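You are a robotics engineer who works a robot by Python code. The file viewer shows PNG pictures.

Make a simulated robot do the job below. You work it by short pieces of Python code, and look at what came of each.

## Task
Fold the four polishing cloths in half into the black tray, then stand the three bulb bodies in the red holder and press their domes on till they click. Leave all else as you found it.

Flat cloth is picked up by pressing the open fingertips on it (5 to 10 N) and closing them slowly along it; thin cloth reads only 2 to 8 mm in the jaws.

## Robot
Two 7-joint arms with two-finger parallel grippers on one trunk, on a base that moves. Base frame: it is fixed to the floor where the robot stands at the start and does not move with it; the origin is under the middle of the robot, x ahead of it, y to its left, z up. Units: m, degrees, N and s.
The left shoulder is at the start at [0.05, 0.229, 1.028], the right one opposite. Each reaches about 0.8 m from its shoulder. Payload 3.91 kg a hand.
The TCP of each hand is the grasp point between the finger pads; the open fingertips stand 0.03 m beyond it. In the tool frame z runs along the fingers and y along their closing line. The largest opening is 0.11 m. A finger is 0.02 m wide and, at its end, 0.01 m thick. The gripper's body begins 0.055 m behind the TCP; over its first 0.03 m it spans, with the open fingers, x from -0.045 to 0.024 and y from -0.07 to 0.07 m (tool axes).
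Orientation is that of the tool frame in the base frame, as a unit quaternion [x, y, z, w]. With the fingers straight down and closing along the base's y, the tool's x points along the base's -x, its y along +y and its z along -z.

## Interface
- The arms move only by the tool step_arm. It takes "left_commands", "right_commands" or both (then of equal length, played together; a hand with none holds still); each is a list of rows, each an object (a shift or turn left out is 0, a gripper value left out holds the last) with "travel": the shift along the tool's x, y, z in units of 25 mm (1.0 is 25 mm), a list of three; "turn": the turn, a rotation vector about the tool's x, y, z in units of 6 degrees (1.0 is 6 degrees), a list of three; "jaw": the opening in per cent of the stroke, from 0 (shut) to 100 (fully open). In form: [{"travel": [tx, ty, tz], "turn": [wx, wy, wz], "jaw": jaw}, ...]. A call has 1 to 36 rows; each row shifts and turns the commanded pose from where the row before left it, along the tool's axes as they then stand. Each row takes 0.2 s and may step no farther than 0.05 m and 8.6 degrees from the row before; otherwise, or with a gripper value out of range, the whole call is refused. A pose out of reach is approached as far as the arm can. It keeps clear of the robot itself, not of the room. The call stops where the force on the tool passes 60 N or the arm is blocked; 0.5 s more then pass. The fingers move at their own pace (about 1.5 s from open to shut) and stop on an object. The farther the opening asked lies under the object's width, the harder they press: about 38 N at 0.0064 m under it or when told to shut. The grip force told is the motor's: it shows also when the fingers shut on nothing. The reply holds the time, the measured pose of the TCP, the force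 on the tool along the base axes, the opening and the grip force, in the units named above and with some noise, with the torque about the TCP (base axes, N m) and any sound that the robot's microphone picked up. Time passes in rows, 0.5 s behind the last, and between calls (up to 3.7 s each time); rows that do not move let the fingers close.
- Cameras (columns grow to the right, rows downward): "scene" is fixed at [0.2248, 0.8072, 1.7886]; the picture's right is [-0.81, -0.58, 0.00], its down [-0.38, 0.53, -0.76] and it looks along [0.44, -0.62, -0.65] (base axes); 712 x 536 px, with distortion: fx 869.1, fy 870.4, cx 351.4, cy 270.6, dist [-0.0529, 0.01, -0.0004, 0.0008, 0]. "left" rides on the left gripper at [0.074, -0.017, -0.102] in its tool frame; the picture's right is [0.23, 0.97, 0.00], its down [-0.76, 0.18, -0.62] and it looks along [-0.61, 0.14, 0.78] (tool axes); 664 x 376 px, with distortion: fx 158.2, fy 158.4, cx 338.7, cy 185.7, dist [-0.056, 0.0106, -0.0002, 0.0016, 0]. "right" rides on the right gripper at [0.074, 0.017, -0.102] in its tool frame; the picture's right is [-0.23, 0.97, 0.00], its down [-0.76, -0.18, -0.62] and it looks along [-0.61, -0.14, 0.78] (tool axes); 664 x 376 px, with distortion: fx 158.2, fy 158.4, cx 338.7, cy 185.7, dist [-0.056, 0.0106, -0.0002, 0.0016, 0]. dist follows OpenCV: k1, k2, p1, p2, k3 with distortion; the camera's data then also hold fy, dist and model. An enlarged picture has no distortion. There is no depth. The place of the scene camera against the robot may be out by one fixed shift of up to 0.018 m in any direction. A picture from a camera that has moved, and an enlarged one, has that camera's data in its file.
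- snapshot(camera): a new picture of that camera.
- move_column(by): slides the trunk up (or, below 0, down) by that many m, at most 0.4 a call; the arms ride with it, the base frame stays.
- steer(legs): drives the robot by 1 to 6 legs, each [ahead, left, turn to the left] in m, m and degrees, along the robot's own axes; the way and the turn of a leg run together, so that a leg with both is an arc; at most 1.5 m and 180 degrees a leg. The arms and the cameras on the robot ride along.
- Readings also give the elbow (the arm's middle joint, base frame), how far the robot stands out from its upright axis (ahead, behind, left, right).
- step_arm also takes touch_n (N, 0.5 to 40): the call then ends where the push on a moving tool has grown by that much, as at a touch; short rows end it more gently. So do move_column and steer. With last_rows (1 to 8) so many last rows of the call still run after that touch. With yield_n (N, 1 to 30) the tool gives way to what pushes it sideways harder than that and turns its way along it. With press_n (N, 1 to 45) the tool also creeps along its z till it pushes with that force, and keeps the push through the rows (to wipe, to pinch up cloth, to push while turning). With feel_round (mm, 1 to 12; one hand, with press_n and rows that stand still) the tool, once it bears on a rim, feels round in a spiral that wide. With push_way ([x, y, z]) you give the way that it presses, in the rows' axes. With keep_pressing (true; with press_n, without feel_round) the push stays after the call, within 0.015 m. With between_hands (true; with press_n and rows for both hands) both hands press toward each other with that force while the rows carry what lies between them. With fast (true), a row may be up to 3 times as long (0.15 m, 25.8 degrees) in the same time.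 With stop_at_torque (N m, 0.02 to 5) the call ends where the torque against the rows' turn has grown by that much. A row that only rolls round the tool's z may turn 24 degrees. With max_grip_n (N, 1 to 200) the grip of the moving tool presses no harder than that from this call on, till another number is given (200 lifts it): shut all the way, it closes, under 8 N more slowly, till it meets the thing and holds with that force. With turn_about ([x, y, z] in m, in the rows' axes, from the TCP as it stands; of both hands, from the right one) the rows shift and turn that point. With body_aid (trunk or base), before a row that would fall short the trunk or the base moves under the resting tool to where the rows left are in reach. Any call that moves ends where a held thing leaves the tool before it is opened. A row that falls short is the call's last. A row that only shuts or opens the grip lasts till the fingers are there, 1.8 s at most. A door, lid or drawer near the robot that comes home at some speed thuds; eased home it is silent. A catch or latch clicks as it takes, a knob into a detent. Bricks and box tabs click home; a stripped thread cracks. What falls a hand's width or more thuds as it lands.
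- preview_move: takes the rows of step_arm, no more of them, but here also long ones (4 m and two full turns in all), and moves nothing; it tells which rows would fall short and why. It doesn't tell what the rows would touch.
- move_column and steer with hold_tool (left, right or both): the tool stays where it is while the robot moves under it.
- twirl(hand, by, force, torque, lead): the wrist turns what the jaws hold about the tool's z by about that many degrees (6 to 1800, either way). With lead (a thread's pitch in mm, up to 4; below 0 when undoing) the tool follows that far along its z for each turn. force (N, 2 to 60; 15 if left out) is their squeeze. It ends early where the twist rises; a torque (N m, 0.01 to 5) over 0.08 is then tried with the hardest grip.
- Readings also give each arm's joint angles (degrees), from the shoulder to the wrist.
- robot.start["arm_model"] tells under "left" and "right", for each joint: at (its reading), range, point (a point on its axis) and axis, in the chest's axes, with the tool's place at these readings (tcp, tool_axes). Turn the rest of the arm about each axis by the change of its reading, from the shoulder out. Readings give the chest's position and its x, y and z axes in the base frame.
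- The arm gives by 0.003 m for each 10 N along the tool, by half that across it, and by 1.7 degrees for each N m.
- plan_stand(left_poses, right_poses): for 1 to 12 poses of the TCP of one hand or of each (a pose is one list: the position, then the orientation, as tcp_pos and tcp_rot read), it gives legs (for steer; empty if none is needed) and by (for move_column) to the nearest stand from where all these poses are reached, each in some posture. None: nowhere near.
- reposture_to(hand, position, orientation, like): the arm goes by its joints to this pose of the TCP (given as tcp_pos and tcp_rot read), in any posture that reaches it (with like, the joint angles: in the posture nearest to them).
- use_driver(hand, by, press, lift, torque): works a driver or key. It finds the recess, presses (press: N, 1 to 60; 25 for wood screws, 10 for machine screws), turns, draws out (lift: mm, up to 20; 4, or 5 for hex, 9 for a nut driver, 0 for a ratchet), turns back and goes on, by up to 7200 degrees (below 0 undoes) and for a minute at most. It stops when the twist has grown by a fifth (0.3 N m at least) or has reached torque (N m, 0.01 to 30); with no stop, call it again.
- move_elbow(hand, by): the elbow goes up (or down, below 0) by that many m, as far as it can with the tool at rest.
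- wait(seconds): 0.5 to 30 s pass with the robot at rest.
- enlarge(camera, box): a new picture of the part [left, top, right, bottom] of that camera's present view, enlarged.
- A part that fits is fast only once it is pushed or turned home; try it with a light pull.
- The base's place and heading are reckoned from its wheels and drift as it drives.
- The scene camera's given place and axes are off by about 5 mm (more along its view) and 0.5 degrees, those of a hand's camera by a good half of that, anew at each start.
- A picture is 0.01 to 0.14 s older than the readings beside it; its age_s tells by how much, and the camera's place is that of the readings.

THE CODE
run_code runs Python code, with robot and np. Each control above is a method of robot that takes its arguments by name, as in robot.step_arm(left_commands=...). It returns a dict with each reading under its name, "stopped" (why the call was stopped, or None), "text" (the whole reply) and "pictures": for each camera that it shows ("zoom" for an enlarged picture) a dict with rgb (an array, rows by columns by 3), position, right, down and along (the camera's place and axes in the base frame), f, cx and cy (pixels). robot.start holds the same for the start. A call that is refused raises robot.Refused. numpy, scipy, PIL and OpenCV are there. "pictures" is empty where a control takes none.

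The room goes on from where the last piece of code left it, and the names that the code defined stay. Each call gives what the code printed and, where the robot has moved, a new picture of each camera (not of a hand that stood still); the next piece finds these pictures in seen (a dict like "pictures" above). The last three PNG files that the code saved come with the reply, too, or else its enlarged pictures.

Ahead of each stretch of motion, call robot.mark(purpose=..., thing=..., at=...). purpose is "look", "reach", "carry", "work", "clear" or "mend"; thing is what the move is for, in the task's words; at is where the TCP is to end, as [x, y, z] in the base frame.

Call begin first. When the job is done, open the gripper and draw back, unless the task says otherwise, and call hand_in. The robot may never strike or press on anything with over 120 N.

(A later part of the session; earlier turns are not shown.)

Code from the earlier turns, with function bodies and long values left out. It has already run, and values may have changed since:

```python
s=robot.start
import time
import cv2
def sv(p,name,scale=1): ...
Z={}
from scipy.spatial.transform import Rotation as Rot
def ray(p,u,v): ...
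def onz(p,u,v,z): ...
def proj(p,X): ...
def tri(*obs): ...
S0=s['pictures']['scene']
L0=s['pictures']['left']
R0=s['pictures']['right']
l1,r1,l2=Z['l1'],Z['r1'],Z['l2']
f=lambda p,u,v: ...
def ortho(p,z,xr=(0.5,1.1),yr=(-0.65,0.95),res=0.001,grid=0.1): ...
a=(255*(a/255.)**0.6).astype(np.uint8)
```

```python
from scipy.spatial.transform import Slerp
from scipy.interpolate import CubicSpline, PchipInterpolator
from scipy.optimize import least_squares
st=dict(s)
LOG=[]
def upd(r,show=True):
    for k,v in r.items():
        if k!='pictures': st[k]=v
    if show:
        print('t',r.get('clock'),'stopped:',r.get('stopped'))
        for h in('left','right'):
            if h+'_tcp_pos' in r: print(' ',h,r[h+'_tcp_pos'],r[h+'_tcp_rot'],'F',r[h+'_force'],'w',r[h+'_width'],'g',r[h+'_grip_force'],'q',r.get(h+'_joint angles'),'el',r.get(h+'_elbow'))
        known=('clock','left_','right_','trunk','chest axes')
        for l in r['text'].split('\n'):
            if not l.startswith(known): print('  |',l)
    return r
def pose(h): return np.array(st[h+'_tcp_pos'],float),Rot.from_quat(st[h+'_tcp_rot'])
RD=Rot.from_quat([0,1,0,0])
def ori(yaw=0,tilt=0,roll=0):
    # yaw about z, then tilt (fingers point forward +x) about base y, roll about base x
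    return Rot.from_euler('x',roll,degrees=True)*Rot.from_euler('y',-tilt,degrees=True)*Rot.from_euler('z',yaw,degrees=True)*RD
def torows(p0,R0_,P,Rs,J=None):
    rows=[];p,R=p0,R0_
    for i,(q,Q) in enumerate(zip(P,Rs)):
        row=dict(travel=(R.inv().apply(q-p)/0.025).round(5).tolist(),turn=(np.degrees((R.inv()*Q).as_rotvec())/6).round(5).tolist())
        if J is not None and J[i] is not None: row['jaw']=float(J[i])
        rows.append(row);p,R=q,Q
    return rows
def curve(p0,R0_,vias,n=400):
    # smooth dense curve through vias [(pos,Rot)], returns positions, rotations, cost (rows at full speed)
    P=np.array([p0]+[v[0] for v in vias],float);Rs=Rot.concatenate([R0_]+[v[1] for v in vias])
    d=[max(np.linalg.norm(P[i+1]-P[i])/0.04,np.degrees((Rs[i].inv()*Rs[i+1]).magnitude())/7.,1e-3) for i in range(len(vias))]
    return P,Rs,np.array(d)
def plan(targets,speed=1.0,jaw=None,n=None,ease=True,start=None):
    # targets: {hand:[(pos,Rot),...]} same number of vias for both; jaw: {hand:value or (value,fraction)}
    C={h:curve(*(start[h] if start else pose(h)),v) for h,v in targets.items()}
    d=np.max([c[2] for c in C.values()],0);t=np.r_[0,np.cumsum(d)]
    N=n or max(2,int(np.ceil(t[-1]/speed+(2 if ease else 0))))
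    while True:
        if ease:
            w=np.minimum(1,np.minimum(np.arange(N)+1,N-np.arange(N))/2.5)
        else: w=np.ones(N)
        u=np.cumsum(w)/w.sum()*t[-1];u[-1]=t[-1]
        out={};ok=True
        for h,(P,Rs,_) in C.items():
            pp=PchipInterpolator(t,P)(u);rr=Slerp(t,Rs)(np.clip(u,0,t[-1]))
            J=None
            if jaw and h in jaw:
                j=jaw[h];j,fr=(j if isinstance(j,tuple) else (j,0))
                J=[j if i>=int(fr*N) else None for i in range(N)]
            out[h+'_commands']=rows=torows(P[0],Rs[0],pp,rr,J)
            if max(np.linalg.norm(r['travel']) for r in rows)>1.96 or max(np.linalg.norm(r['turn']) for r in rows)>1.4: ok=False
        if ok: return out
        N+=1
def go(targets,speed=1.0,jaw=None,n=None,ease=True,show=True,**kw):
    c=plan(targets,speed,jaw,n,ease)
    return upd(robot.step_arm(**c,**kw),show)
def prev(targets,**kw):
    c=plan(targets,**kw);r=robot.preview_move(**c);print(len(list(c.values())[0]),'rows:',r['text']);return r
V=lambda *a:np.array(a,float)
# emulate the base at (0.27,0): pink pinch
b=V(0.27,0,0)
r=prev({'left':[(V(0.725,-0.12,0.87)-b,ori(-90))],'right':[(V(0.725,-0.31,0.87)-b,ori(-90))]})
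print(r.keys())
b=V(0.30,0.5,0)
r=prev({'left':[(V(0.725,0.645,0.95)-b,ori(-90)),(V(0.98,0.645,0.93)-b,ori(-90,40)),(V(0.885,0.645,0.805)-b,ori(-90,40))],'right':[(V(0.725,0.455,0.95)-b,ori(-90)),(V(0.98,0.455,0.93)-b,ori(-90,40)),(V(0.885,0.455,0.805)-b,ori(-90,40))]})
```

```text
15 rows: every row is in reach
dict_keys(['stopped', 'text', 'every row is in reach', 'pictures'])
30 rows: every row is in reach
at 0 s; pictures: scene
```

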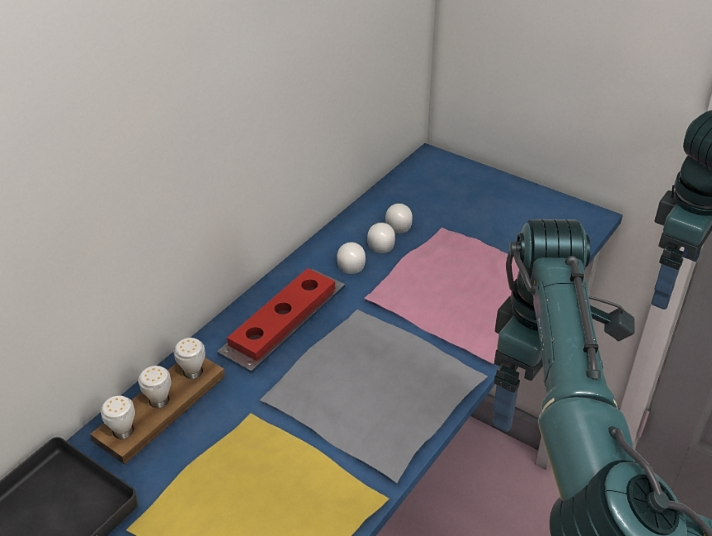

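```python
b=V(0.27,0,0)
for sp in (0.12,0.15,0.17):
    r=prev({'left':[(V(0.725,-0.215+sp/2,0.87)-b,ori(-90))],'right':[(V(0.725,-0.215-sp/2,0.87)-b,ori(-90))]})
def tiles(cam,base=None,k=3):
    # sharp tiles covering the camera's view
    W,H=(712,536) if cam=='scene' else (664,376)
    w,h=W/k,H/k;T=[]
    ys=np.linspace(0,H-h,k+1) if cam=='scene' else [0,h*0.8,h*1.2]
    for y in ys:
        for x in np.linspace(0,W-w,k+1):
            T.append(robot.enlarge(camera=cam,box=[int(x),int(y),int(x+w),int(y+h)])['pictures']['zoom'])
    return T
def orthoT(T,z,xr,yr,res=0.001,grid=0.05,gam=1.0,fix=None):
    xs=np.arange(xr[1],xr[0],-res);ys=np.arange(yr[1],yr[0],-res)
    Y,X=np.meshgrid(ys,xs);P=np.stack([X.ravel(),Y.ravel(),np.full(X.size,z)],1)
    out=np.zeros(X.shape+(3,),np.uint8);best=np.zeros(X.shape)
    for p in T:
        if fix: p=fix(p)
        uv=proj(p,P).astype(np.float32);zz=(P-p['position'])@np.array(p['along'])
        H,W=p['rgb'].shape[:2]
        m=np.minimum(np.minimum(uv[:,0],W-1-uv[:,0]),np.minimum(uv[:,1],H-1-uv[:,1]));m[zz<0.005]=-1
        uv[m<0]=-5
        im=cv2.remap(p['rgb'],uv[:,0].reshape(X.shape),uv[:,1].reshape(X.shape),cv2.INTER_LINEAR)
        m=m.reshape(X.shape).copy();m[im.max(2)==0]=-1
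        sel=m>best;out[sel]=im[sel];best[sel]=m[sel]
    im=np.ascontiguousarray((255*(out/255.)**gam).astype(np.uint8))
    if grid:
        ov=im.copy()
        for x in np.arange(np.ceil(xr[0]/grid)*grid,xr[1],grid):
            r=int(round((xr[1]-x)/res));cv2.line(ov,(0,r),(im.shape[1],r),(0,255,0),1)
            for I in(im,ov):cv2.putText(I,'%.2f'%x,(2,r-2),0,0.45,(0,255,0))
        for y in np.arange(np.ceil(yr[0]/grid)*grid,yr[1],grid):
            c=int(round((yr[1]-y)/res));cv2.line(ov,(c,0),(c,im.shape[0]),(0,255,0),1)
            for I in(im,ov):cv2.putText(I,'%.2f'%y,(c+2,12),0,0.45,(0,255,0))
        im=cv2.addWeighted(im,0.75,ov,0.25,0)
    return im
VW={}
def grab(name,cams=('left','right')):
    for c in cams:
        T=tiles(c);full=robot.snapshot(camera=c)['pictures'][c]
        VW[name,c]=dict(T=T,full=full,pose=(pose(c) if c!='scene' else None),base=list(st['robot x, y, heading']),w=st.get(c+'_width'))
t0=time.time();grab('s0',('scene','left','right'));print(time.time()-t0)
sv(orthoT(VW['s0','scene']['T'],0.772,(0.55,1.1),(-0.65,0.6),0.0008),'a.png')
sv(orthoT(VW['s0','left']['T'],0.772,(0.55,1.1),(-0.65,0.85),0.001),'b.png')
sv(orthoT(VW['s0','right']['T'],0.772,(0.55,1.1),(-0.65,0.85),0.001),'c.png')
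```

```text
15 rows: every row is in reach
15 rows: every row is in reach
15 rows: every row is in reach
12.59063720703125
at 0 s; pictures: scene, a.png, b.png, c.png
```

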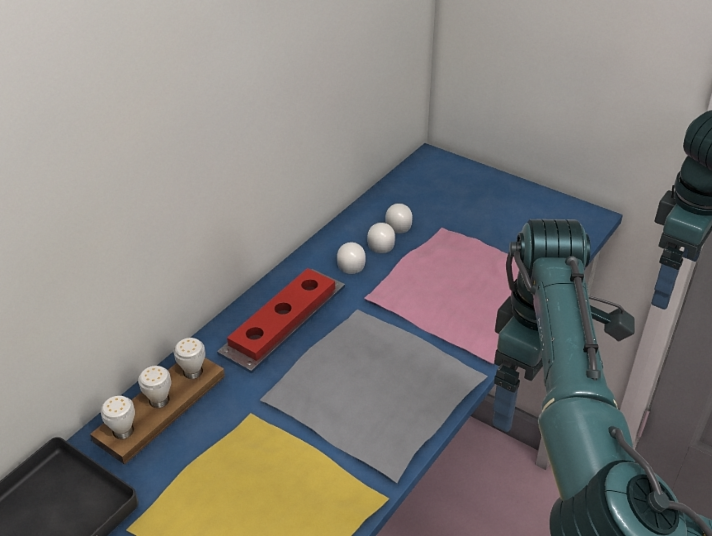

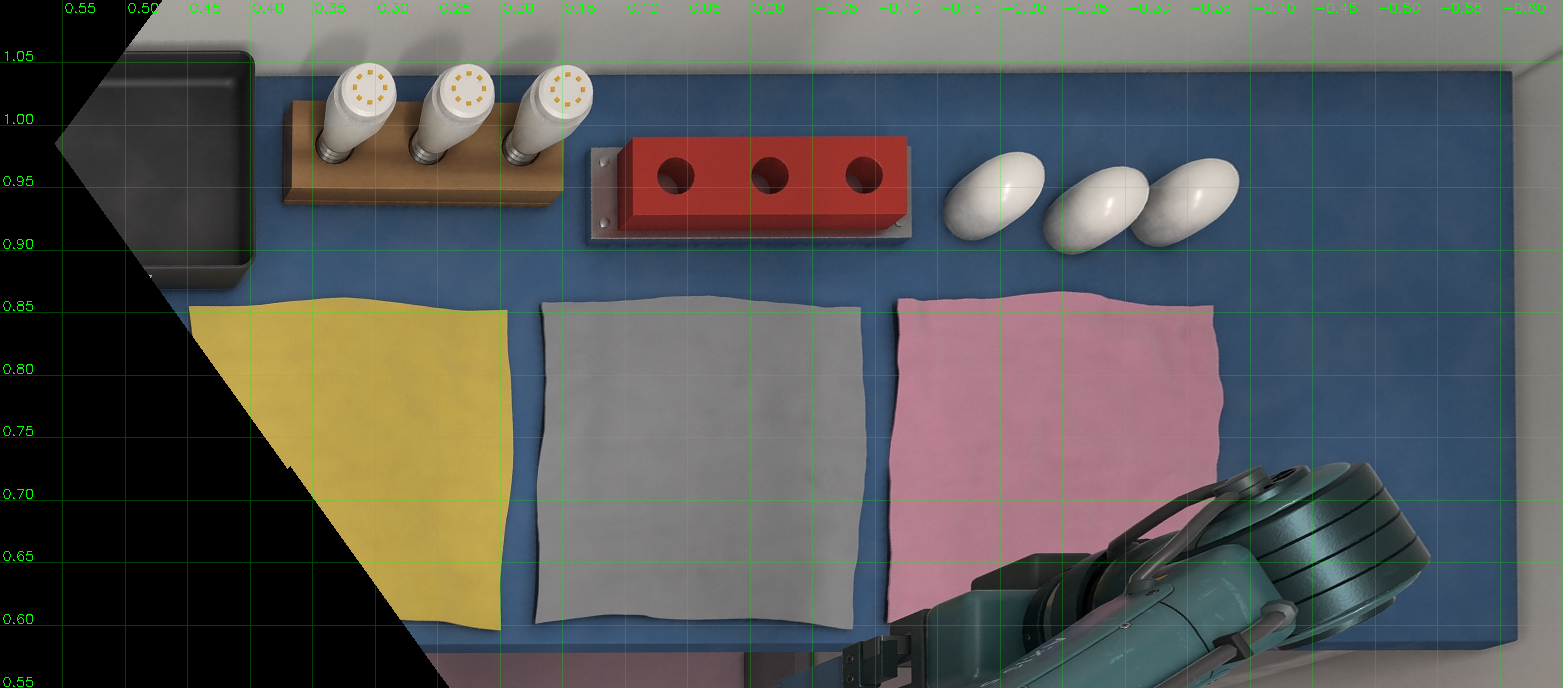

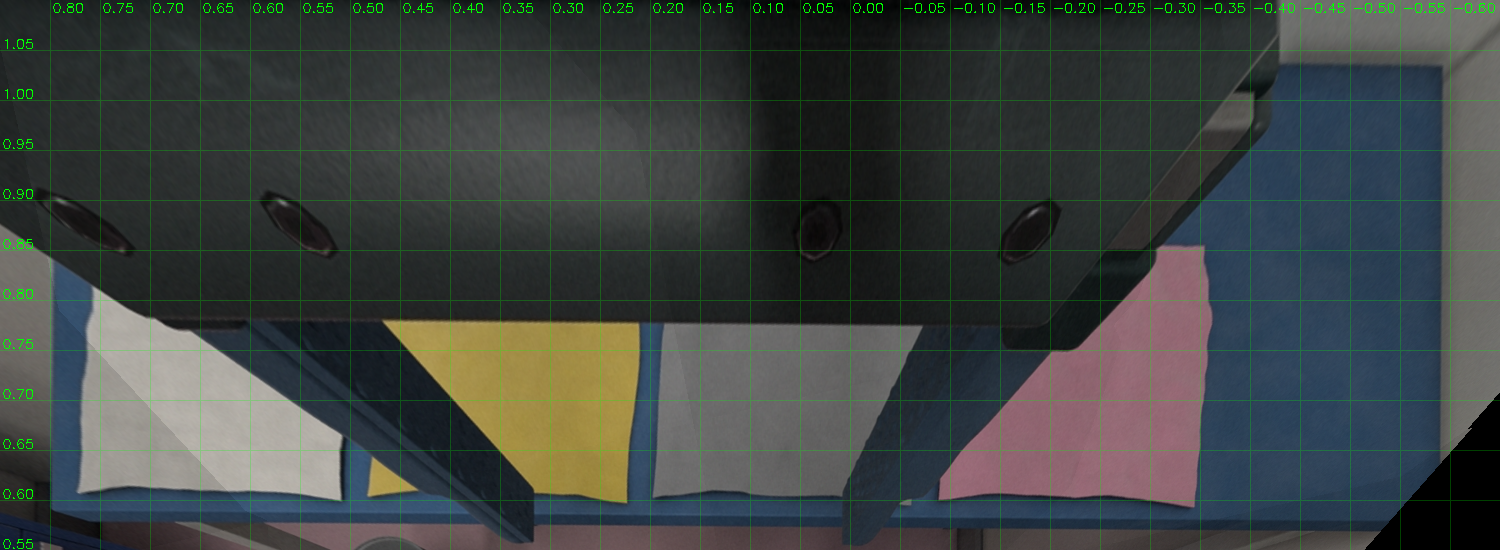

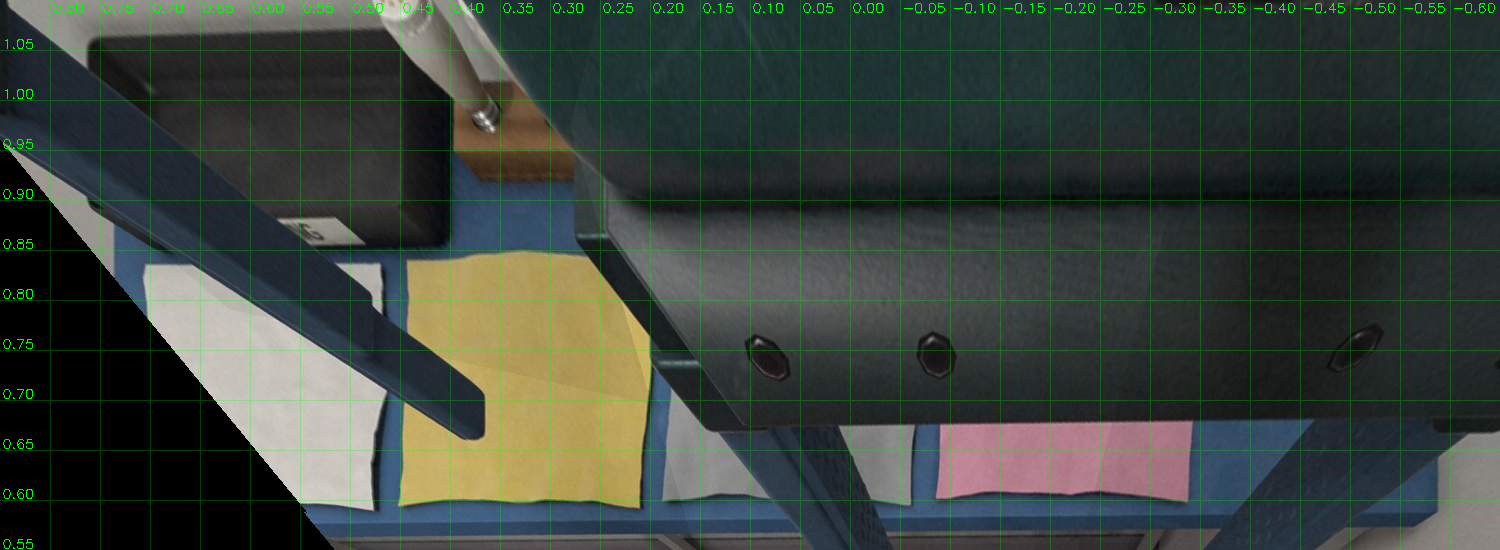

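```python
OBS=[]  # (viewkey, name, direction in camera axes)
def camR(p): 
    M=np.stack([p['right'],p['down'],p['along']],1);u,_,vt=np.linalg.svd(M);return u@vt
def addo(key,z,xr,yr,res,pts,fix=None):
    p=VW[key]['full'];p=fix(p) if fix else p
    for n,(c,r) in pts.items():
        X=V(xr[1]-r*res,yr[1]-c*res,z);d=camR(p).T@(X-p['position']);OBS.append((key,n,d/np.linalg.norm(d)))
addo(('s0','scene'),0.772,(0.55,1.1),(-0.65,0.6),0.0008,dict(cyFL=(189,306),cyFR=(507,310),cyNR=(501,630),cgFL=(542,302),cgFR=(860,307),cgNL=(535,623),cgNR=(853,629),cpFL=(898,298),cpFR=(1213,305),cpNL=(888,623),tFR=(1512,71),tNR=(1518,640)))
addo(('s0','left'),0.772,(0.55,1.1),(-0.65,0.85),0.001,dict(cwNL=(78,492),cwNR=(342,500),cyNL=(368,496),cyNR=(627,502),cgNL=(653,497),cgNR=(911,504),cpNL=(939,499),cpNR=(1194,507),cpFR=(1204,246),tFR=(1442,66),tNL=(52,510)))
addo(('s0','right'),0.772,(0.55,1.1),(-0.65,0.85),0.001,dict(cwFL=(144,265),cwFR=(380,264),cwNR=(374,510),cyFL=(407,260),cyNL=(399,505),cyNR=(640,508),cgNL=(662,501),cgNR=(910,505),cpNL=(936,498),cpNR=(1188,502),tNR=(1438,512)))
addo(('s0','left'),0,(-0.6,1.3),(-1,1.9),0.002,dict(fL=(579,345),fR=(1221,349)))
addo(('s0','right'),0,(-0.6,1.3),(-1,1.9),0.002,dict(fL=(597,347),fR=(1230,346)))
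CAL={c:np.zeros(6) for c in('scene','left','right')};VOFF={};PT={};ZT=[0.772];ZT_PRIOR=[0.772,0.05];BOFF={}
def campose(key,cal=None,voff=None,boff=None):
    p=VW[key]['full'];c=(cal or CAL)[key[1]];R=camR(p);o=np.array(p['position'])+R@c[3:];R=R@Rot.from_rotvec(c[:3]).as_matrix()
    v=(VOFF if voff is None else voff).get(key)
    if v is not None: o=o+v[3:];R=Rot.from_rotvec(v[:3]).as_matrix()@R
    bo=(BOFF if boff is None else boff).get(VW[key].get('stand',0))
    if bo is not None and key[1]!='scene':
        c0=V(*VW[key]['base'][:2],0);Rz=Rot.from_rotvec([0,0,bo[2]]).as_matrix();o=Rz@(o-c0)+c0+V(bo[0],bo[1],0);R=Rz@R
    return o,R
def BA(verbose=True):
    keys=sorted({o[0] for o in OBS if o[0][1]!='scene'});names=sorted({o[1] for o in OBS});stands=sorted({VW[k].get('stand',0) for k in keys}-{0})
    X0=[]
    for n in names:
        if n in PT: X0.append(PT[n]);continue
        k,_,d=[o for o in OBS if o[1]==n][0];o,R=campose(k);d=R@d;z=0 if n[0]=='f' else ZT[0];X0.append(o+d*(z-o[2])/d[2])
    x0=np.r_[np.concatenate([CAL[c] for c in('scene','left','right')]),ZT[0],np.zeros(6*len(keys)),np.zeros(3*len(stands)),np.ravel(X0)]
    def un(x):
        cal=dict(scene=x[:6],left=x[6:12],right=x[12:18]);i=19
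        vo={k:x[i+6*j:i+6*j+6] for j,k in enumerate(keys)};i+=6*len(keys)
        bo={k:x[i+3*j:i+3*j+3] for j,k in enumerate(stands)};i+=3*len(stands)
        return cal,x[18],vo,bo,dict(zip(names,x[i:].reshape(-1,3)))
    def res(x):
        cal,zt,vo,bo,P=un(x);r=[];cp={k:campose(k,cal,vo,bo) for k in {o[0] for o in OBS}}
        for k,n,d in OBS:
            o,R=cp[k];D=P[n]-o;L=np.linalg.norm(D);r.append((D-L*(R@d))/(0.0004+(0.0003 if k[1]=='scene' else 0.0012)*L+(0.003 if n[0]=='f' else 0)))
        r+= [cal['scene'][:3]/0.008,cal['scene'][3:]/0.011]
        for h in('left','right'): r+=[cal[h][:3]/0.006,cal[h][3:]/0.0025]
        for v in vo.values(): r+=[v[:3]/0.003,v[3:]/0.0018]
        for v in bo.values(): r+=[v/V(0.01,0.01,0.01)]
        r.append([(zt-ZT_PRIOR[0])/ZT_PRIOR[1]])
        for n,X in P.items():
            if n[0]=='c': r.append([(X[2]-zt-0.003)/0.001])
            if n[0]=='t': r.append([(X[2]-zt)/0.0003])
            if n[0]=='f': r.append([X[2]/0.001])
        return np.concatenate(r)
    sol=least_squares(res,x0,loss='soft_l1',f_scale=2,x_scale=0.01);cal,zt,vo,bo,P=un(sol.x)
    CAL.update(cal);ZT[0]=zt;VOFF.update(vo);BOFF.update(bo);PT.update(P)
    C=np.linalg.inv(sol.jac.T@sol.jac);print('cost',round(sol.cost,1),'zt %.4f +- %.4f'%(zt,C[18,18]**.5))
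    for c in cal: print(c,np.degrees(cal[c][:3]),cal[c][3:])
    e=res(sol.x)[:3*len(OBS)].reshape(-1,3);e=np.linalg.norm(e,axis=1)
    print('worst',[(OBS[i][0],OBS[i][1],round(e[i],1)) for i in np.argsort(-e)[:4]])
    if verbose:
        for k in vo: print(k,np.degrees(vo[k][:3]),vo[k][3:])
        print(bo)
        for n in P: print(n,P[n])
BA()
```

```text
cost 9.2 zt 0.7780 +- 0.0043
scene [-0.0858 -0.0792  0.404 ] [-0.0049  0.01    0.0058]
left [-0.05    0.0855 -0.2692] [-0.0003 -0.0003  0.003 ]
right [0.0018 0.6519 0.4031] [-0.0006  0.0006 -0.0038]
worst [(('s0', 'right'), 'cpNL', np.float64(0.8)), (('s0', 'right'), 'cyNR', np.float64(0.7)), (('s0', 'scene'), 'cpNL', np.float64(0.7)), (('s0', 'right'), 'cyNL', np.float64(0.6))]
('s0', 'left') [-0.0191 -0.0173  0.0632] [ 0.0007  0.     -0.0012]
('s0', 'right') [ 0.1571 -0.0331  0.0062] [-0.0008 -0.0001  0.0016]
{}
cgFL [0.8503 0.1867 0.781 ]
cgFR [ 0.8447 -0.0614  0.781 ]
cgNL [0.5979 0.1945 0.7816]
cgNR [ 0.5925 -0.0544  0.7809]
cpFL [ 0.8516 -0.0911  0.781 ]
cpFR [ 0.8446 -0.3365  0.781 ]
cpNL [ 0.5973 -0.0809  0.7816]
cpNR [ 0.592  -0.3289  0.7809]
cwFL [0.8488 0.7399 0.781 ]
cwFR [0.8445 0.4895 0.781 ]
cwNL [0.599  0.7475 0.781 ]
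cwNR [0.5929 0.494  0.781 ]
cyFL [0.8491 0.4627 0.7807]
cyFR [0.8442 0.2141 0.781 ]
cyNL [0.5973 0.4689 0.7809]
cyNR [0.5931 0.2199 0.7805]
fL [0.6102 0.7388 0.    ]
fR [ 0.6096 -0.5416 -0.    ]
tFR [ 1.0285 -0.5743  0.778 ]
tNL [0.5831 0.778  0.778 ]
tNR [ 0.5821 -0.5742  0.778 ]
at 0 s; pictures: none, as the robot has not moved
```

```python
def fix(p,cam,key=None):
    c=CAL[cam];R=camR(p);o=np.array(p['position'])+R@c[3:];R=R@Rot.from_rotvec(c[:3]).as_matrix()
    q=dict(p);q.update(position=o,right=R[:,0],down=R[:,1],along=R[:,2]);return q
FX={c:(lambda p,c=c:fix(p,c)) for c in('scene','left','right')}
def om(key,z,xr,yr,res=0.001,grid=0.05,gam=1.0): return orthoT(VW[key]['T'],z,xr,yr,res,grid,gam,fix=FX[key[1]])
robot.mark(purpose='reach',thing='pink polishing cloth',at=[0.723,-0.115,0.81])
r=upd(robot.steer(legs=[[0.28,0,0]]))
```

```text
t 2.1 stopped: None
  left [0.7445, 0.1302, 1.0265] [0.002, 1.0, 0.002, 0.001] F [-0.3, 0.2, 0.2] w 0.11 g 0.1 q [122.7, 30.7, -101.5, 89.0, 117.5, -96.5, 56.9] el [0.568, 0.369, 1.174]
  right [0.6682, -0.1631, 1.0325] [0.002, 1.0, -0.005, 0.001] F [0.1, -0.2, 0.2] w 0.11 g 0.1 q [127.9, 41.8, -99.8, 107.2, -59.0, 97.4, -115.1] el [0.5261, -0.4218, 1.1747]
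  | robot x, y, heading: [0.2846, -0.0009, 0.1]
  | stands out: [0.51, 0.3, 0.44, 0.48]
  | chest position: [0.2819, -0.0006, 1.0281]
at 2 s; pictures: scene, right, left
```

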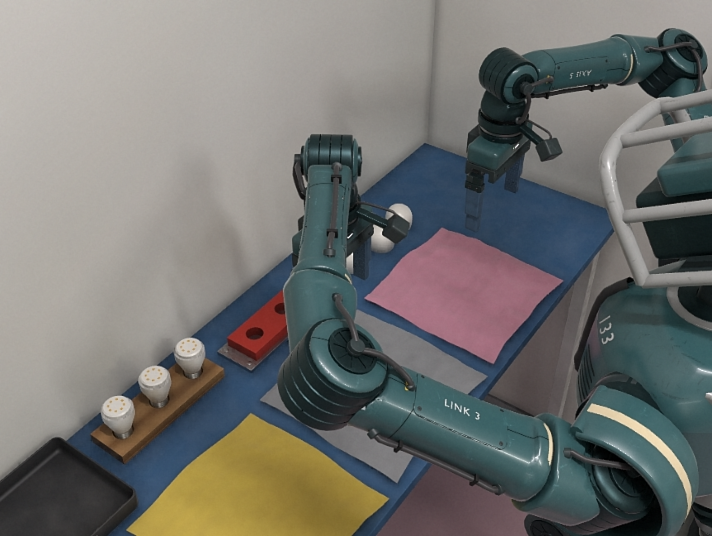

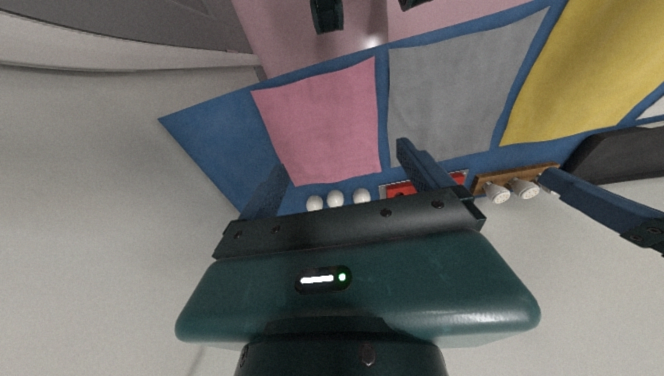

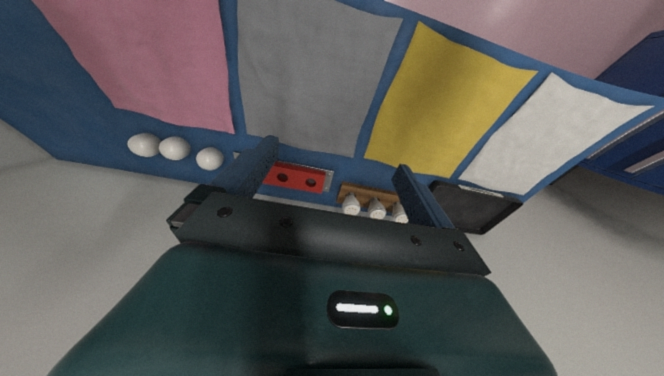

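```python
STAND=1
def grab(name,cams=('left','right')):
    for c in cams:
        T=tiles(c);full=robot.snapshot(camera=c)['pictures'][c]
        VW[name,c]=dict(T=T,full=full,pose=(pose(c) if c!='scene' else None),base=list(st['robot x, y, heading']),w=st.get(c+'_width'),stand=STAND)
grab('s1')
XR,YR=(0.55,1.15),(-0.65,0.85)
sv(om(('s1','left'),0.78,XR,YR,grid=0.1,gam=0.8),'a.png');sv(om(('s1','right'),0.78,XR,YR,grid=0.1,gam=0.8),'b.png')
z=robot.enlarge(camera='left',box=[410,160,540,240])['pictures']['zoom'];sv(np.ascontiguousarray(z['rgb'][::-1,::-1]),'c.png',1.5)
```

```text
at 2 s; pictures: a.png, b.png, c.png
```

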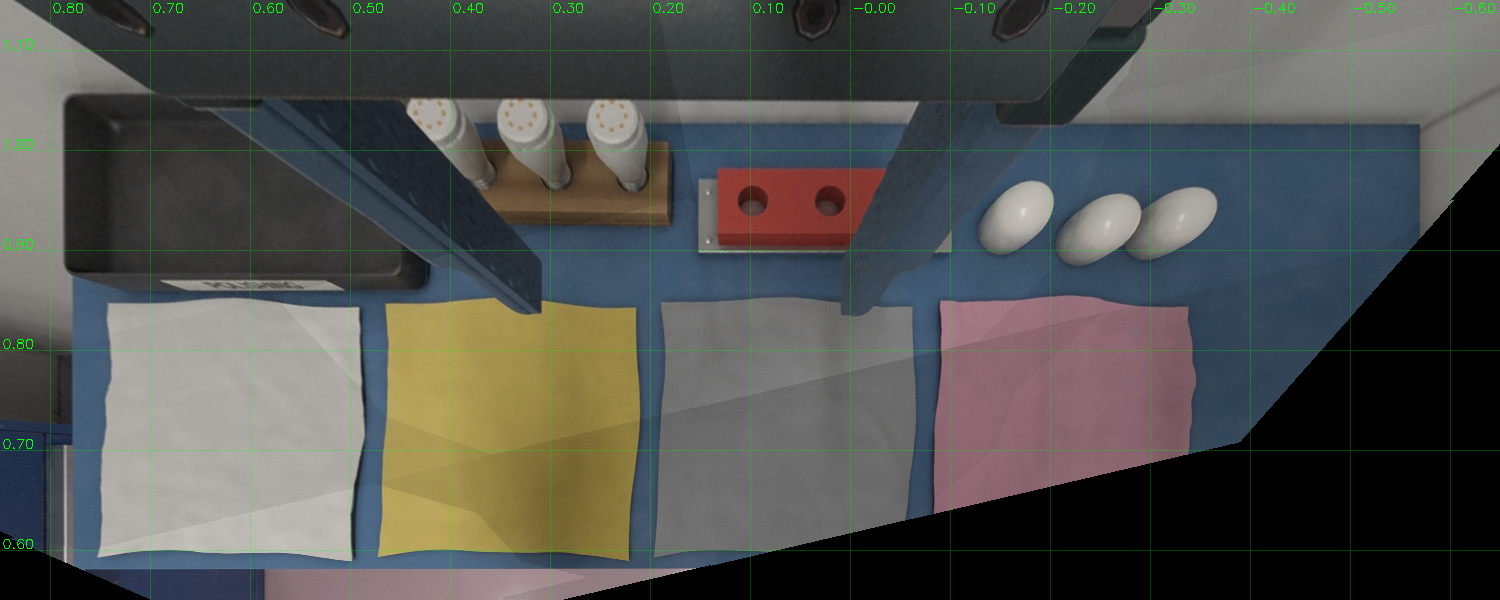

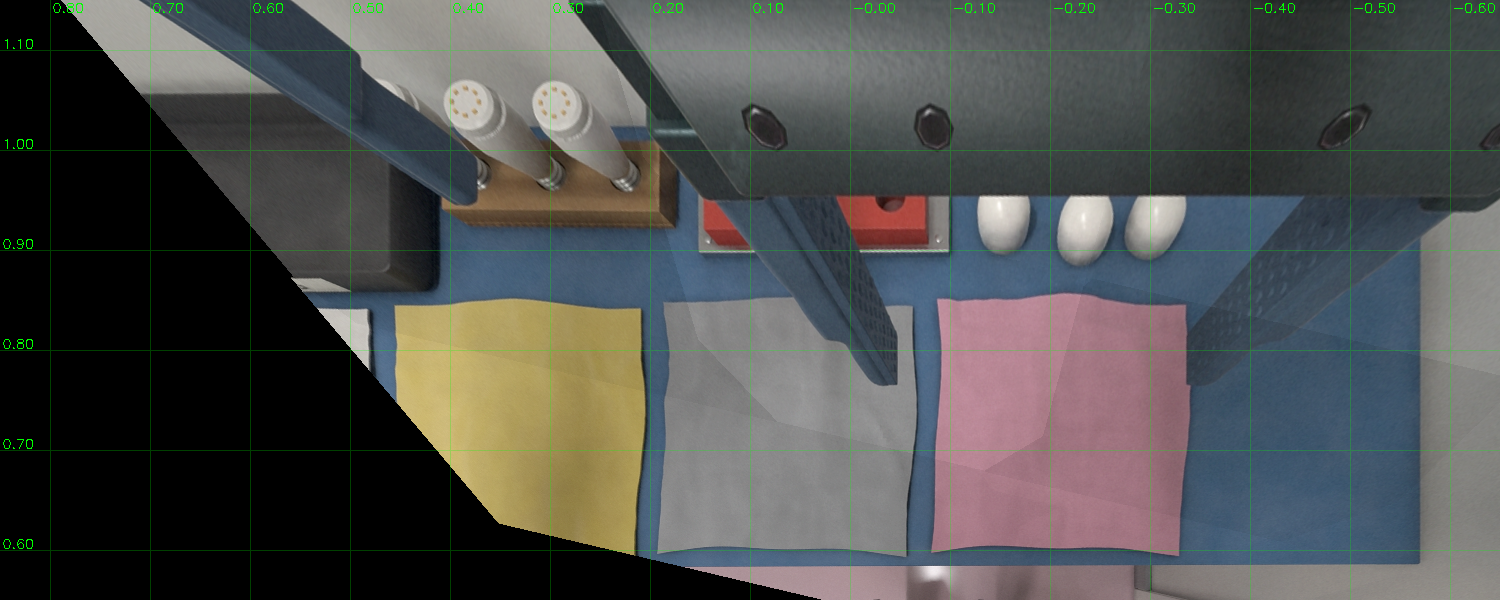

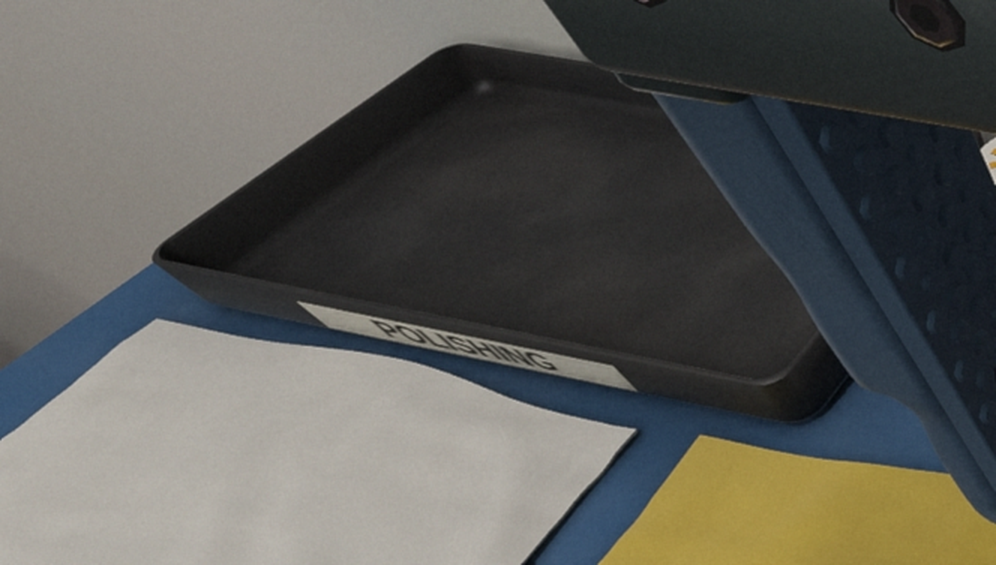

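```python
addo(('s1','left'),0.78,XR,YR,0.001,dict(cwFL=(108,303),cwFR=(360,307),cwNL=(97,557),cwNR=(352,560),cyFL=(386,304),cyFR=(636,308),cyNL=(378,556),cyNR=(629,560),cgFL=(661,302),cgFR=(912,307),cgNL=(654,556),cpFL=(940,300),cpFR=(1188,307),tFR=(1420,125),tNL=(72,569)),fix=FX['left'])
addo(('s1','right'),0.78,XR,YR,0.001,dict(cwFR=(369,309),cyFL=(395,305),cyFR=(641,309),cgFL=(664,302),cgFR=(912,306),cgNL=(657,553),cgNR=(906,556),cpFL=(937,298),cpFR=(1186,305),cpNL=(931,552),cpNR=(1178,556),tNR=(1420,563)),fix=FX['right'])
BA()
tg={'left':[(V(0.723,-0.112,0.88),ori(-90))],'right':[(V(0.721,-0.306,0.88),ori(-90))]}
prev(tg)
```

```text
cost 17.5 zt 0.7778 +- 0.0041
scene [-0.0287 -0.0535  0.3426] [-0.005   0.012   0.0084]
left [-0.1081  0.0989 -0.3146] [-0.0003 -0.0007  0.0038]
right [0.0713 0.6494 0.4716] [-0.0006  0.001  -0.0053]
worst [(('s1', 'right'), 'cpFL', np.float64(1.3)), (('s0', 'scene'), 'cpFL', np.float64(1.0)), (('s0', 'right'), 'cpNL', np.float64(0.9)), (('s1', 'right'), 'tNR', np.float64(0.8))]
('s0', 'left') [-0.0121  0.0305  0.0256] [ 0.     -0.0002 -0.0008]
('s0', 'right') [ 0.0704 -0.0106  0.0292] [-0.0001  0.0001  0.0005]
('s1', 'left') [-0.0068 -0.0632  0.046 ] [ 0.0007  0.0001 -0.0007]
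('s1', 'right') [ 0.0866 -0.0073 -0.0314] [-0.0007 -0.0001  0.0014]
{1: array([ 0.0001,  0.0001, -0.0024])}
cgFL [0.8488 0.1871 0.7813]
cgFR [ 0.8441 -0.062   0.7806]
cgNL [0.597  0.1944 0.7819]
cgNR [ 0.5923 -0.0547  0.7805]
cpFL [ 0.8501 -0.0888  0.7822]
cpFR [ 0.844  -0.3371  0.7806]
cpNL [ 0.5966 -0.0807  0.7817]
cpNR [ 0.5915 -0.3287  0.7808]
cwFL [0.8484 0.7379 0.7807]
cwFR [0.8442 0.4874 0.7806]
cwNL [0.5971 0.746  0.7812]
cwNR [0.5928 0.4943 0.7806]
cyFL [0.848  0.4617 0.7802]
cyFR [0.8435 0.2128 0.78  ]
cyNL [0.5969 0.4686 0.7807]
cyNR [0.5926 0.2196 0.7804]
fL [ 0.6095  0.7383 -0.    ]
fR [ 0.6087 -0.5418 -0.    ]
tFR [ 1.0281 -0.5743  0.7778]
tNL [0.5831 0.7782 0.7778]
tNR [ 0.5825 -0.5747  0.7778]
15 rows: every row is in reach
at 2 s; pictures: scene
```

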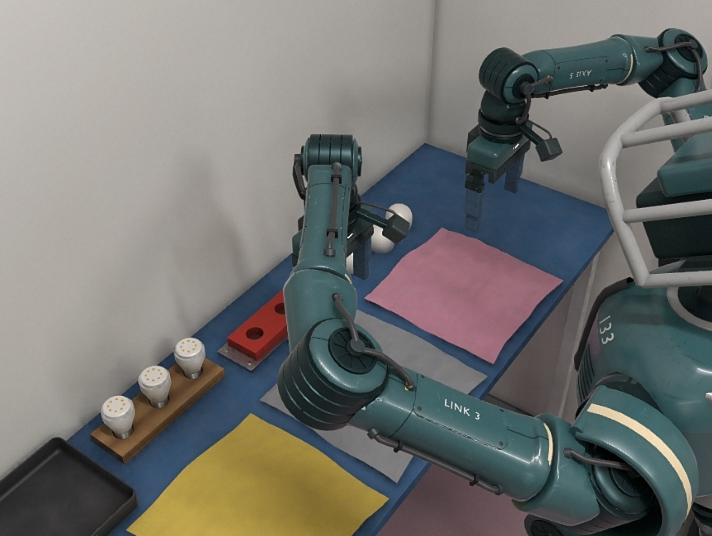

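```python
robot.mark(purpose='reach',thing='pink polishing cloth',at=[0.723,-0.115,0.81])
tg={'left':[(V(0.724,-0.075,0.905),ori(-90))],'right':[(V(0.716,-0.272,0.905),ori(-90))]}
r=go(tg,jaw={'left':48,'right':48})
```

```text
t 5.7 stopped: None
  left [0.7246, -0.0747, 0.9048] [0.708, 0.707, 0.0, 0.0] F [0.1, 0.2, 0.3] w 0.0526 g 0.1 q [103.9, 0.8, -95.4, 77.9, 104.7, -88.0, -13.7] el [0.6351, 0.2121, 1.101]
  right [0.7168, -0.2716, 0.9047] [0.707, 0.708, 0.0, -0.001] F [0.3, 0.3, 0.4] w 0.0529 g 0.2 q [123.4, 55.2, -120.0, 107.5, -72.8, 83.1, -43.9] el [0.4972, -0.4751, 1.1251]
  | left joints allow a turn about the tool's z of: [160.0, -210.0]
  | right joints allow a turn about the tool's z of: [220.0, -130.0]
  | robot x, y, heading: [0.279, 0.0025, -0.2]
  | stands out: [0.5, 0.3, 0.3, 0.54]
  | chest position: [0.2828, -0.0004, 1.0278]
at 6 s; pictures: scene, right, left
```

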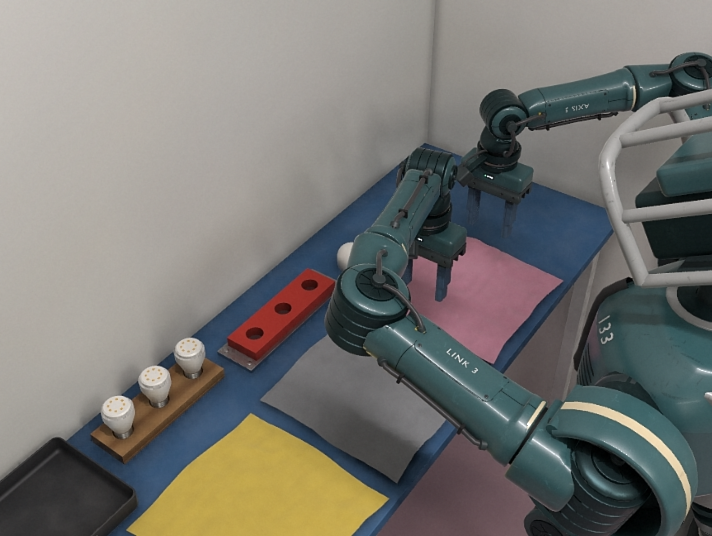

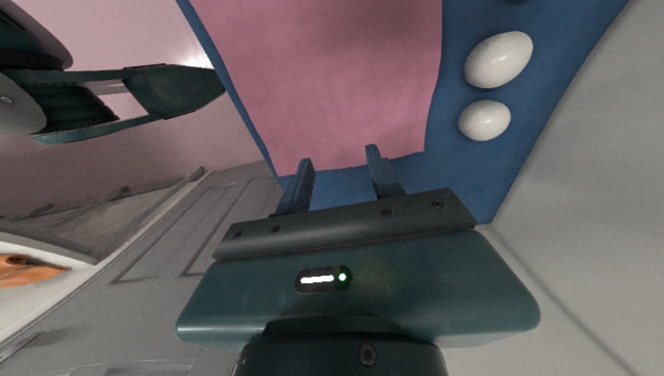

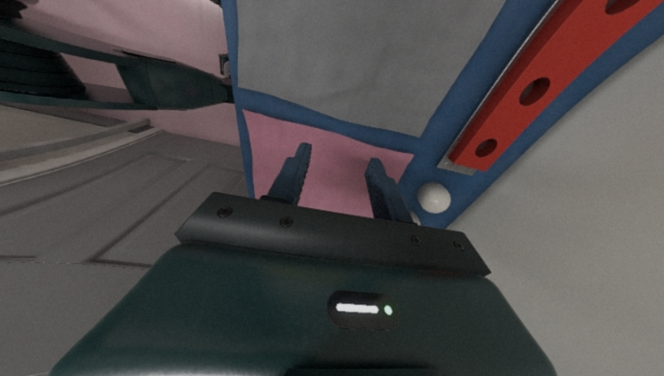

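```python
grab('s2')
XR2,YR2=(0.55,1.05),(-0.5,0.2)
sv(om(('s2','left'),0.78,XR2,YR2,res=0.0006,gam=0.8),'a.png');sv(om(('s2','right'),0.78,XR2,YR2,res=0.0006,gam=0.8),'b.png')
z=robot.enlarge(camera='right',box=[0,0,300,376])['pictures']['zoom'];Z['rz']=z;sv((255*(z['rgb']/255.)**0.7).astype(np.uint8),'c.png',2)
```

```text
at 6 s; pictures: a.png, b.png, c.png
```

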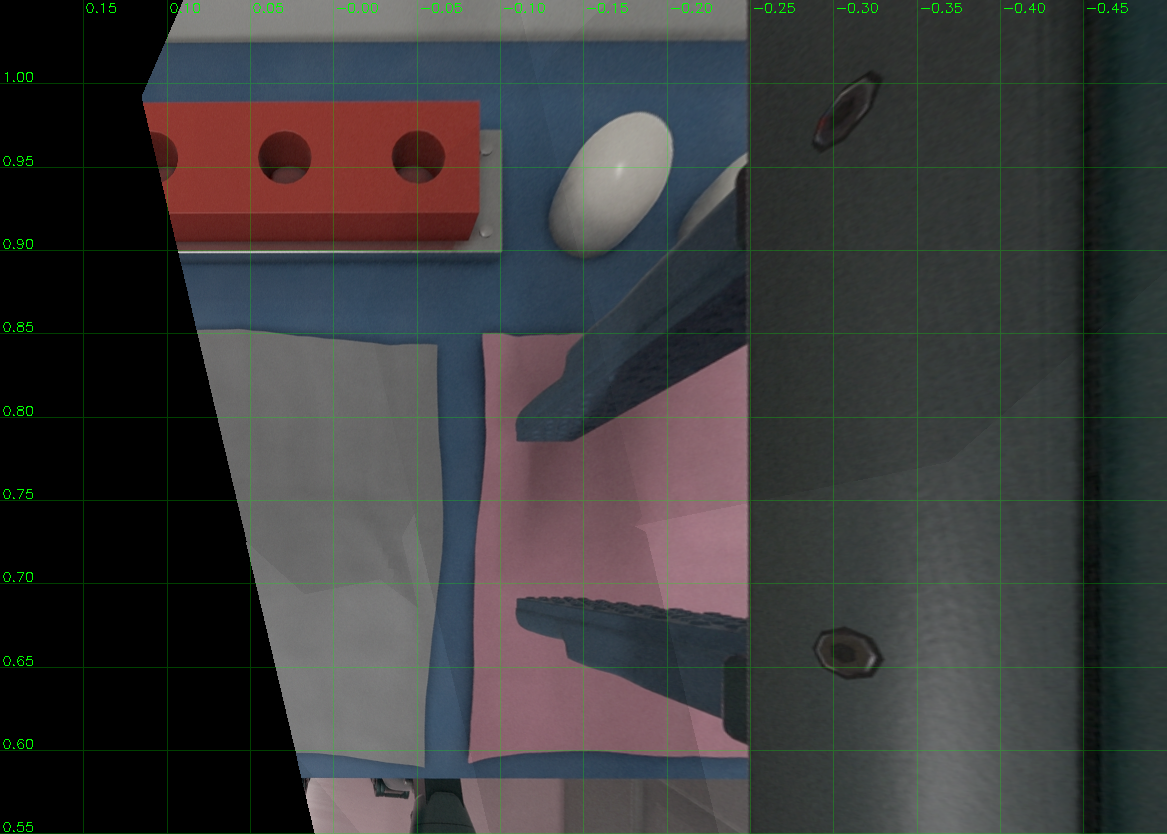

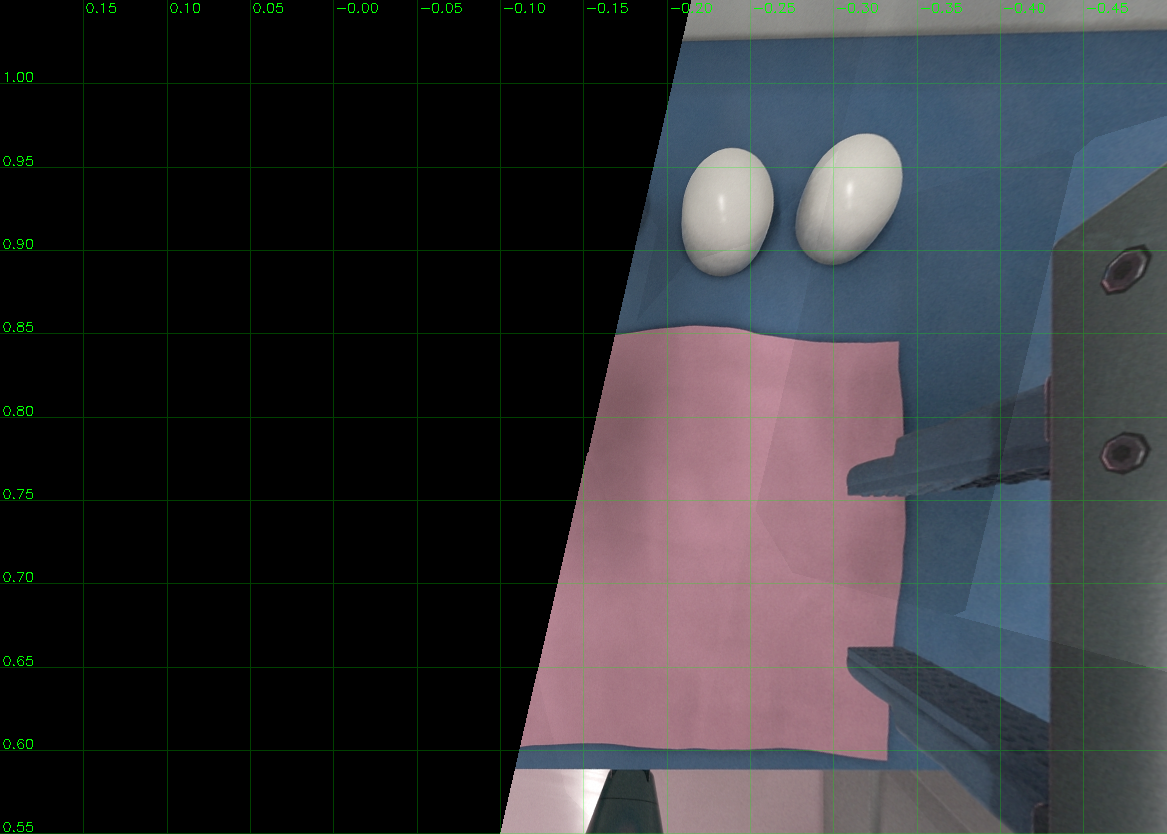

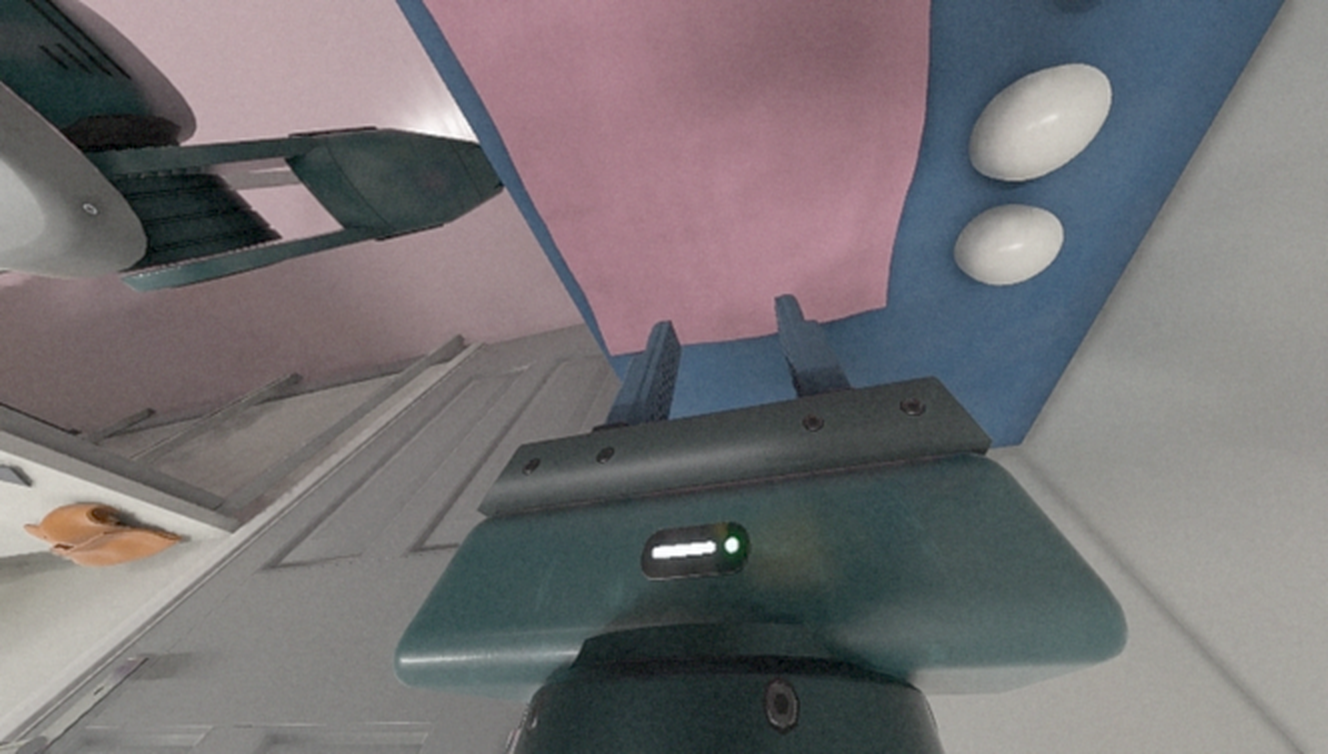

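```python
addo(('s2','left'),0.78,XR2,YR2,0.0006,dict(cgFR=(437,345),cgNR=(424,767),cpFL=(482,333),cpNL=(468,763)),fix=FX['left'])
addo(('s2','right'),0.78,XR2,YR2,0.0006,dict(cpFR=(899,342),cpNR=(887,760)),fix=FX['right'])
robot.mark(purpose='reach',thing='pink polishing cloth',at=[0.7215,-0.118,0.81])
r=upd(robot.move_elbow(hand='right',by=0.08))
tg={'left':[(V(0.7225,-0.110,0.86),ori(-90)),(V(0.722,-0.118,0.821),ori(-90))],'right':[(V(0.7195,-0.302,0.86),ori(-90)),(V(0.720,-0.309,0.821),ori(-90))]}
r=go(tg,speed=0.6)
```

```text
t 6.8 stopped: None
  left [0.7245, -0.0748, 0.9047] [0.707, 0.707, 0.0, 0.0] F [0.2, 0.5, -0.2] w 0.0526 g 0.1 q [103.9, 0.8, -95.4, 77.9, 104.7, -88.0, -13.7] el [0.635, 0.212, 1.1001]
  right [0.7171, -0.2713, 0.9048] [0.706, 0.708, 0.001, -0.002] F [-0.1, 0.2, 0.3] w 0.0529 g 0.1 q [140.0, 45.5, -143.9, 107.4, -60.8, 69.6, -50.0] el [0.4891, -0.443, 1.19]
  | robot x, y, heading: [0.279, 0.0025, -0.2]
  | stands out: [0.5, 0.3, 0.3, 0.52]
  | chest position: [0.2828, -0.0004, 1.0275]
t 8.6 stopped: None
  left [0.7225, -0.1179, 0.8214] [0.708, 0.707, 0.0, 0.0] F [-0.2, 0.1, 0.1] w 0.0526 g 0.0 q [95.7, -7.7, -100.9, 70.5, 99.3, -81.0, -13.0] el [0.6371, 0.1671, 1.0549]
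  right [0.7197, -0.3101, 0.8213] [0.708, 0.707, -0.001, 0.003] F [-0.2, 0.1, 0.0] w 0.0529 g 0.2 q [116.8, 58.9, -127.4, 107.0, -81.1, 73.1, -47.7] el [0.4921, -0.487, 1.0961]
  | left joints allow a turn about the tool's z of: [160.0, -190.0]
  | right joints allow a turn about the tool's z of: [220.0, -120.0]
  | robot x, y, heading: [0.279, 0.0025, -0.2]
  | stands out: [0.5, 0.3, 0.3, 0.56]
  | chest position: [0.2829, -0.0007, 1.0285]
at 9 s; pictures: scene, right, left
```

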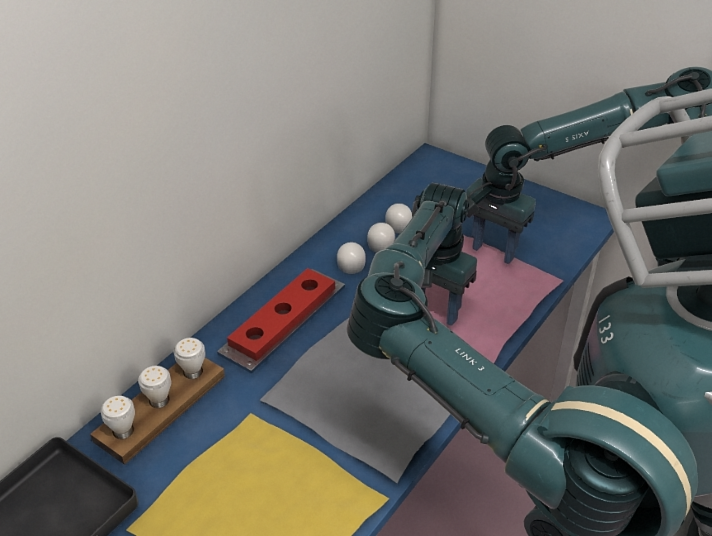

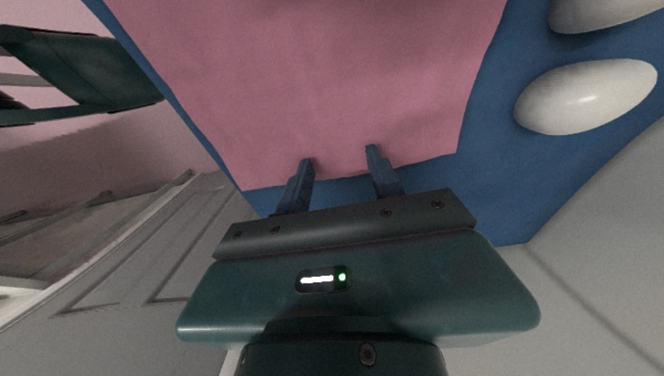

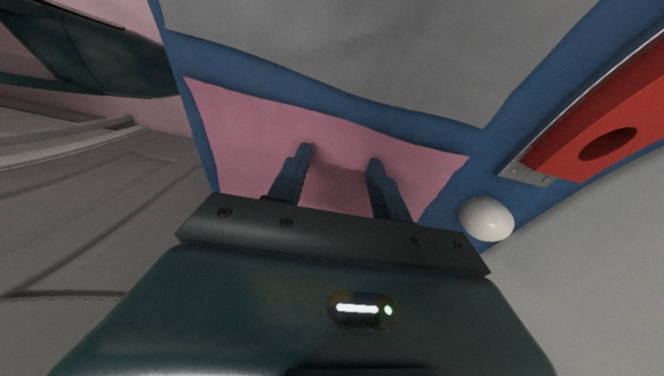

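```python
robot.mark(purpose='work',thing='pink polishing cloth',at=[0.7215,-0.118,0.81])
still=lambda n,j=None:[dict(travel=[0,0,0],turn=[0,0,0],**({} if j is None else {'jaw':j})) for _ in range(n)]
r=upd(robot.step_arm(left_commands=still(9),right_commands=still(9),press_n=7))
```

```text
t 10.6 stopped: None
  left [0.7221, -0.1181, 0.8094] [0.708, 0.706, 0.001, 0.002] F [0.4, 0.6, 6.6] w 0.0526 g 0.0 q [94.4, -7.9, -101.5, 70.2, 98.2, -80.0, -13.0] el [0.637, 0.1661, 1.048]
  right [0.7195, -0.3098, 0.8078] [0.708, 0.706, -0.003, 0.003] F [-0.2, -1.0, 7.2] w 0.0527 g 0.1 q [114.9, 58.4, -127.7, 106.5, -82.2, 71.5, -47.5] el [0.4958, -0.4862, 1.0909]
  | left joints allow a turn about the tool's z of: [160.0, -190.0]
  | right joints allow a turn about the tool's z of: [220.0, -120.0]
  | robot x, y, heading: [0.279, 0.0025, -0.2]
  | stands out: [0.5, 0.3, 0.3, 0.56]
  | chest position: [0.2821, -0.0002, 1.0283]
at 11 s; pictures: scene, right, left
```

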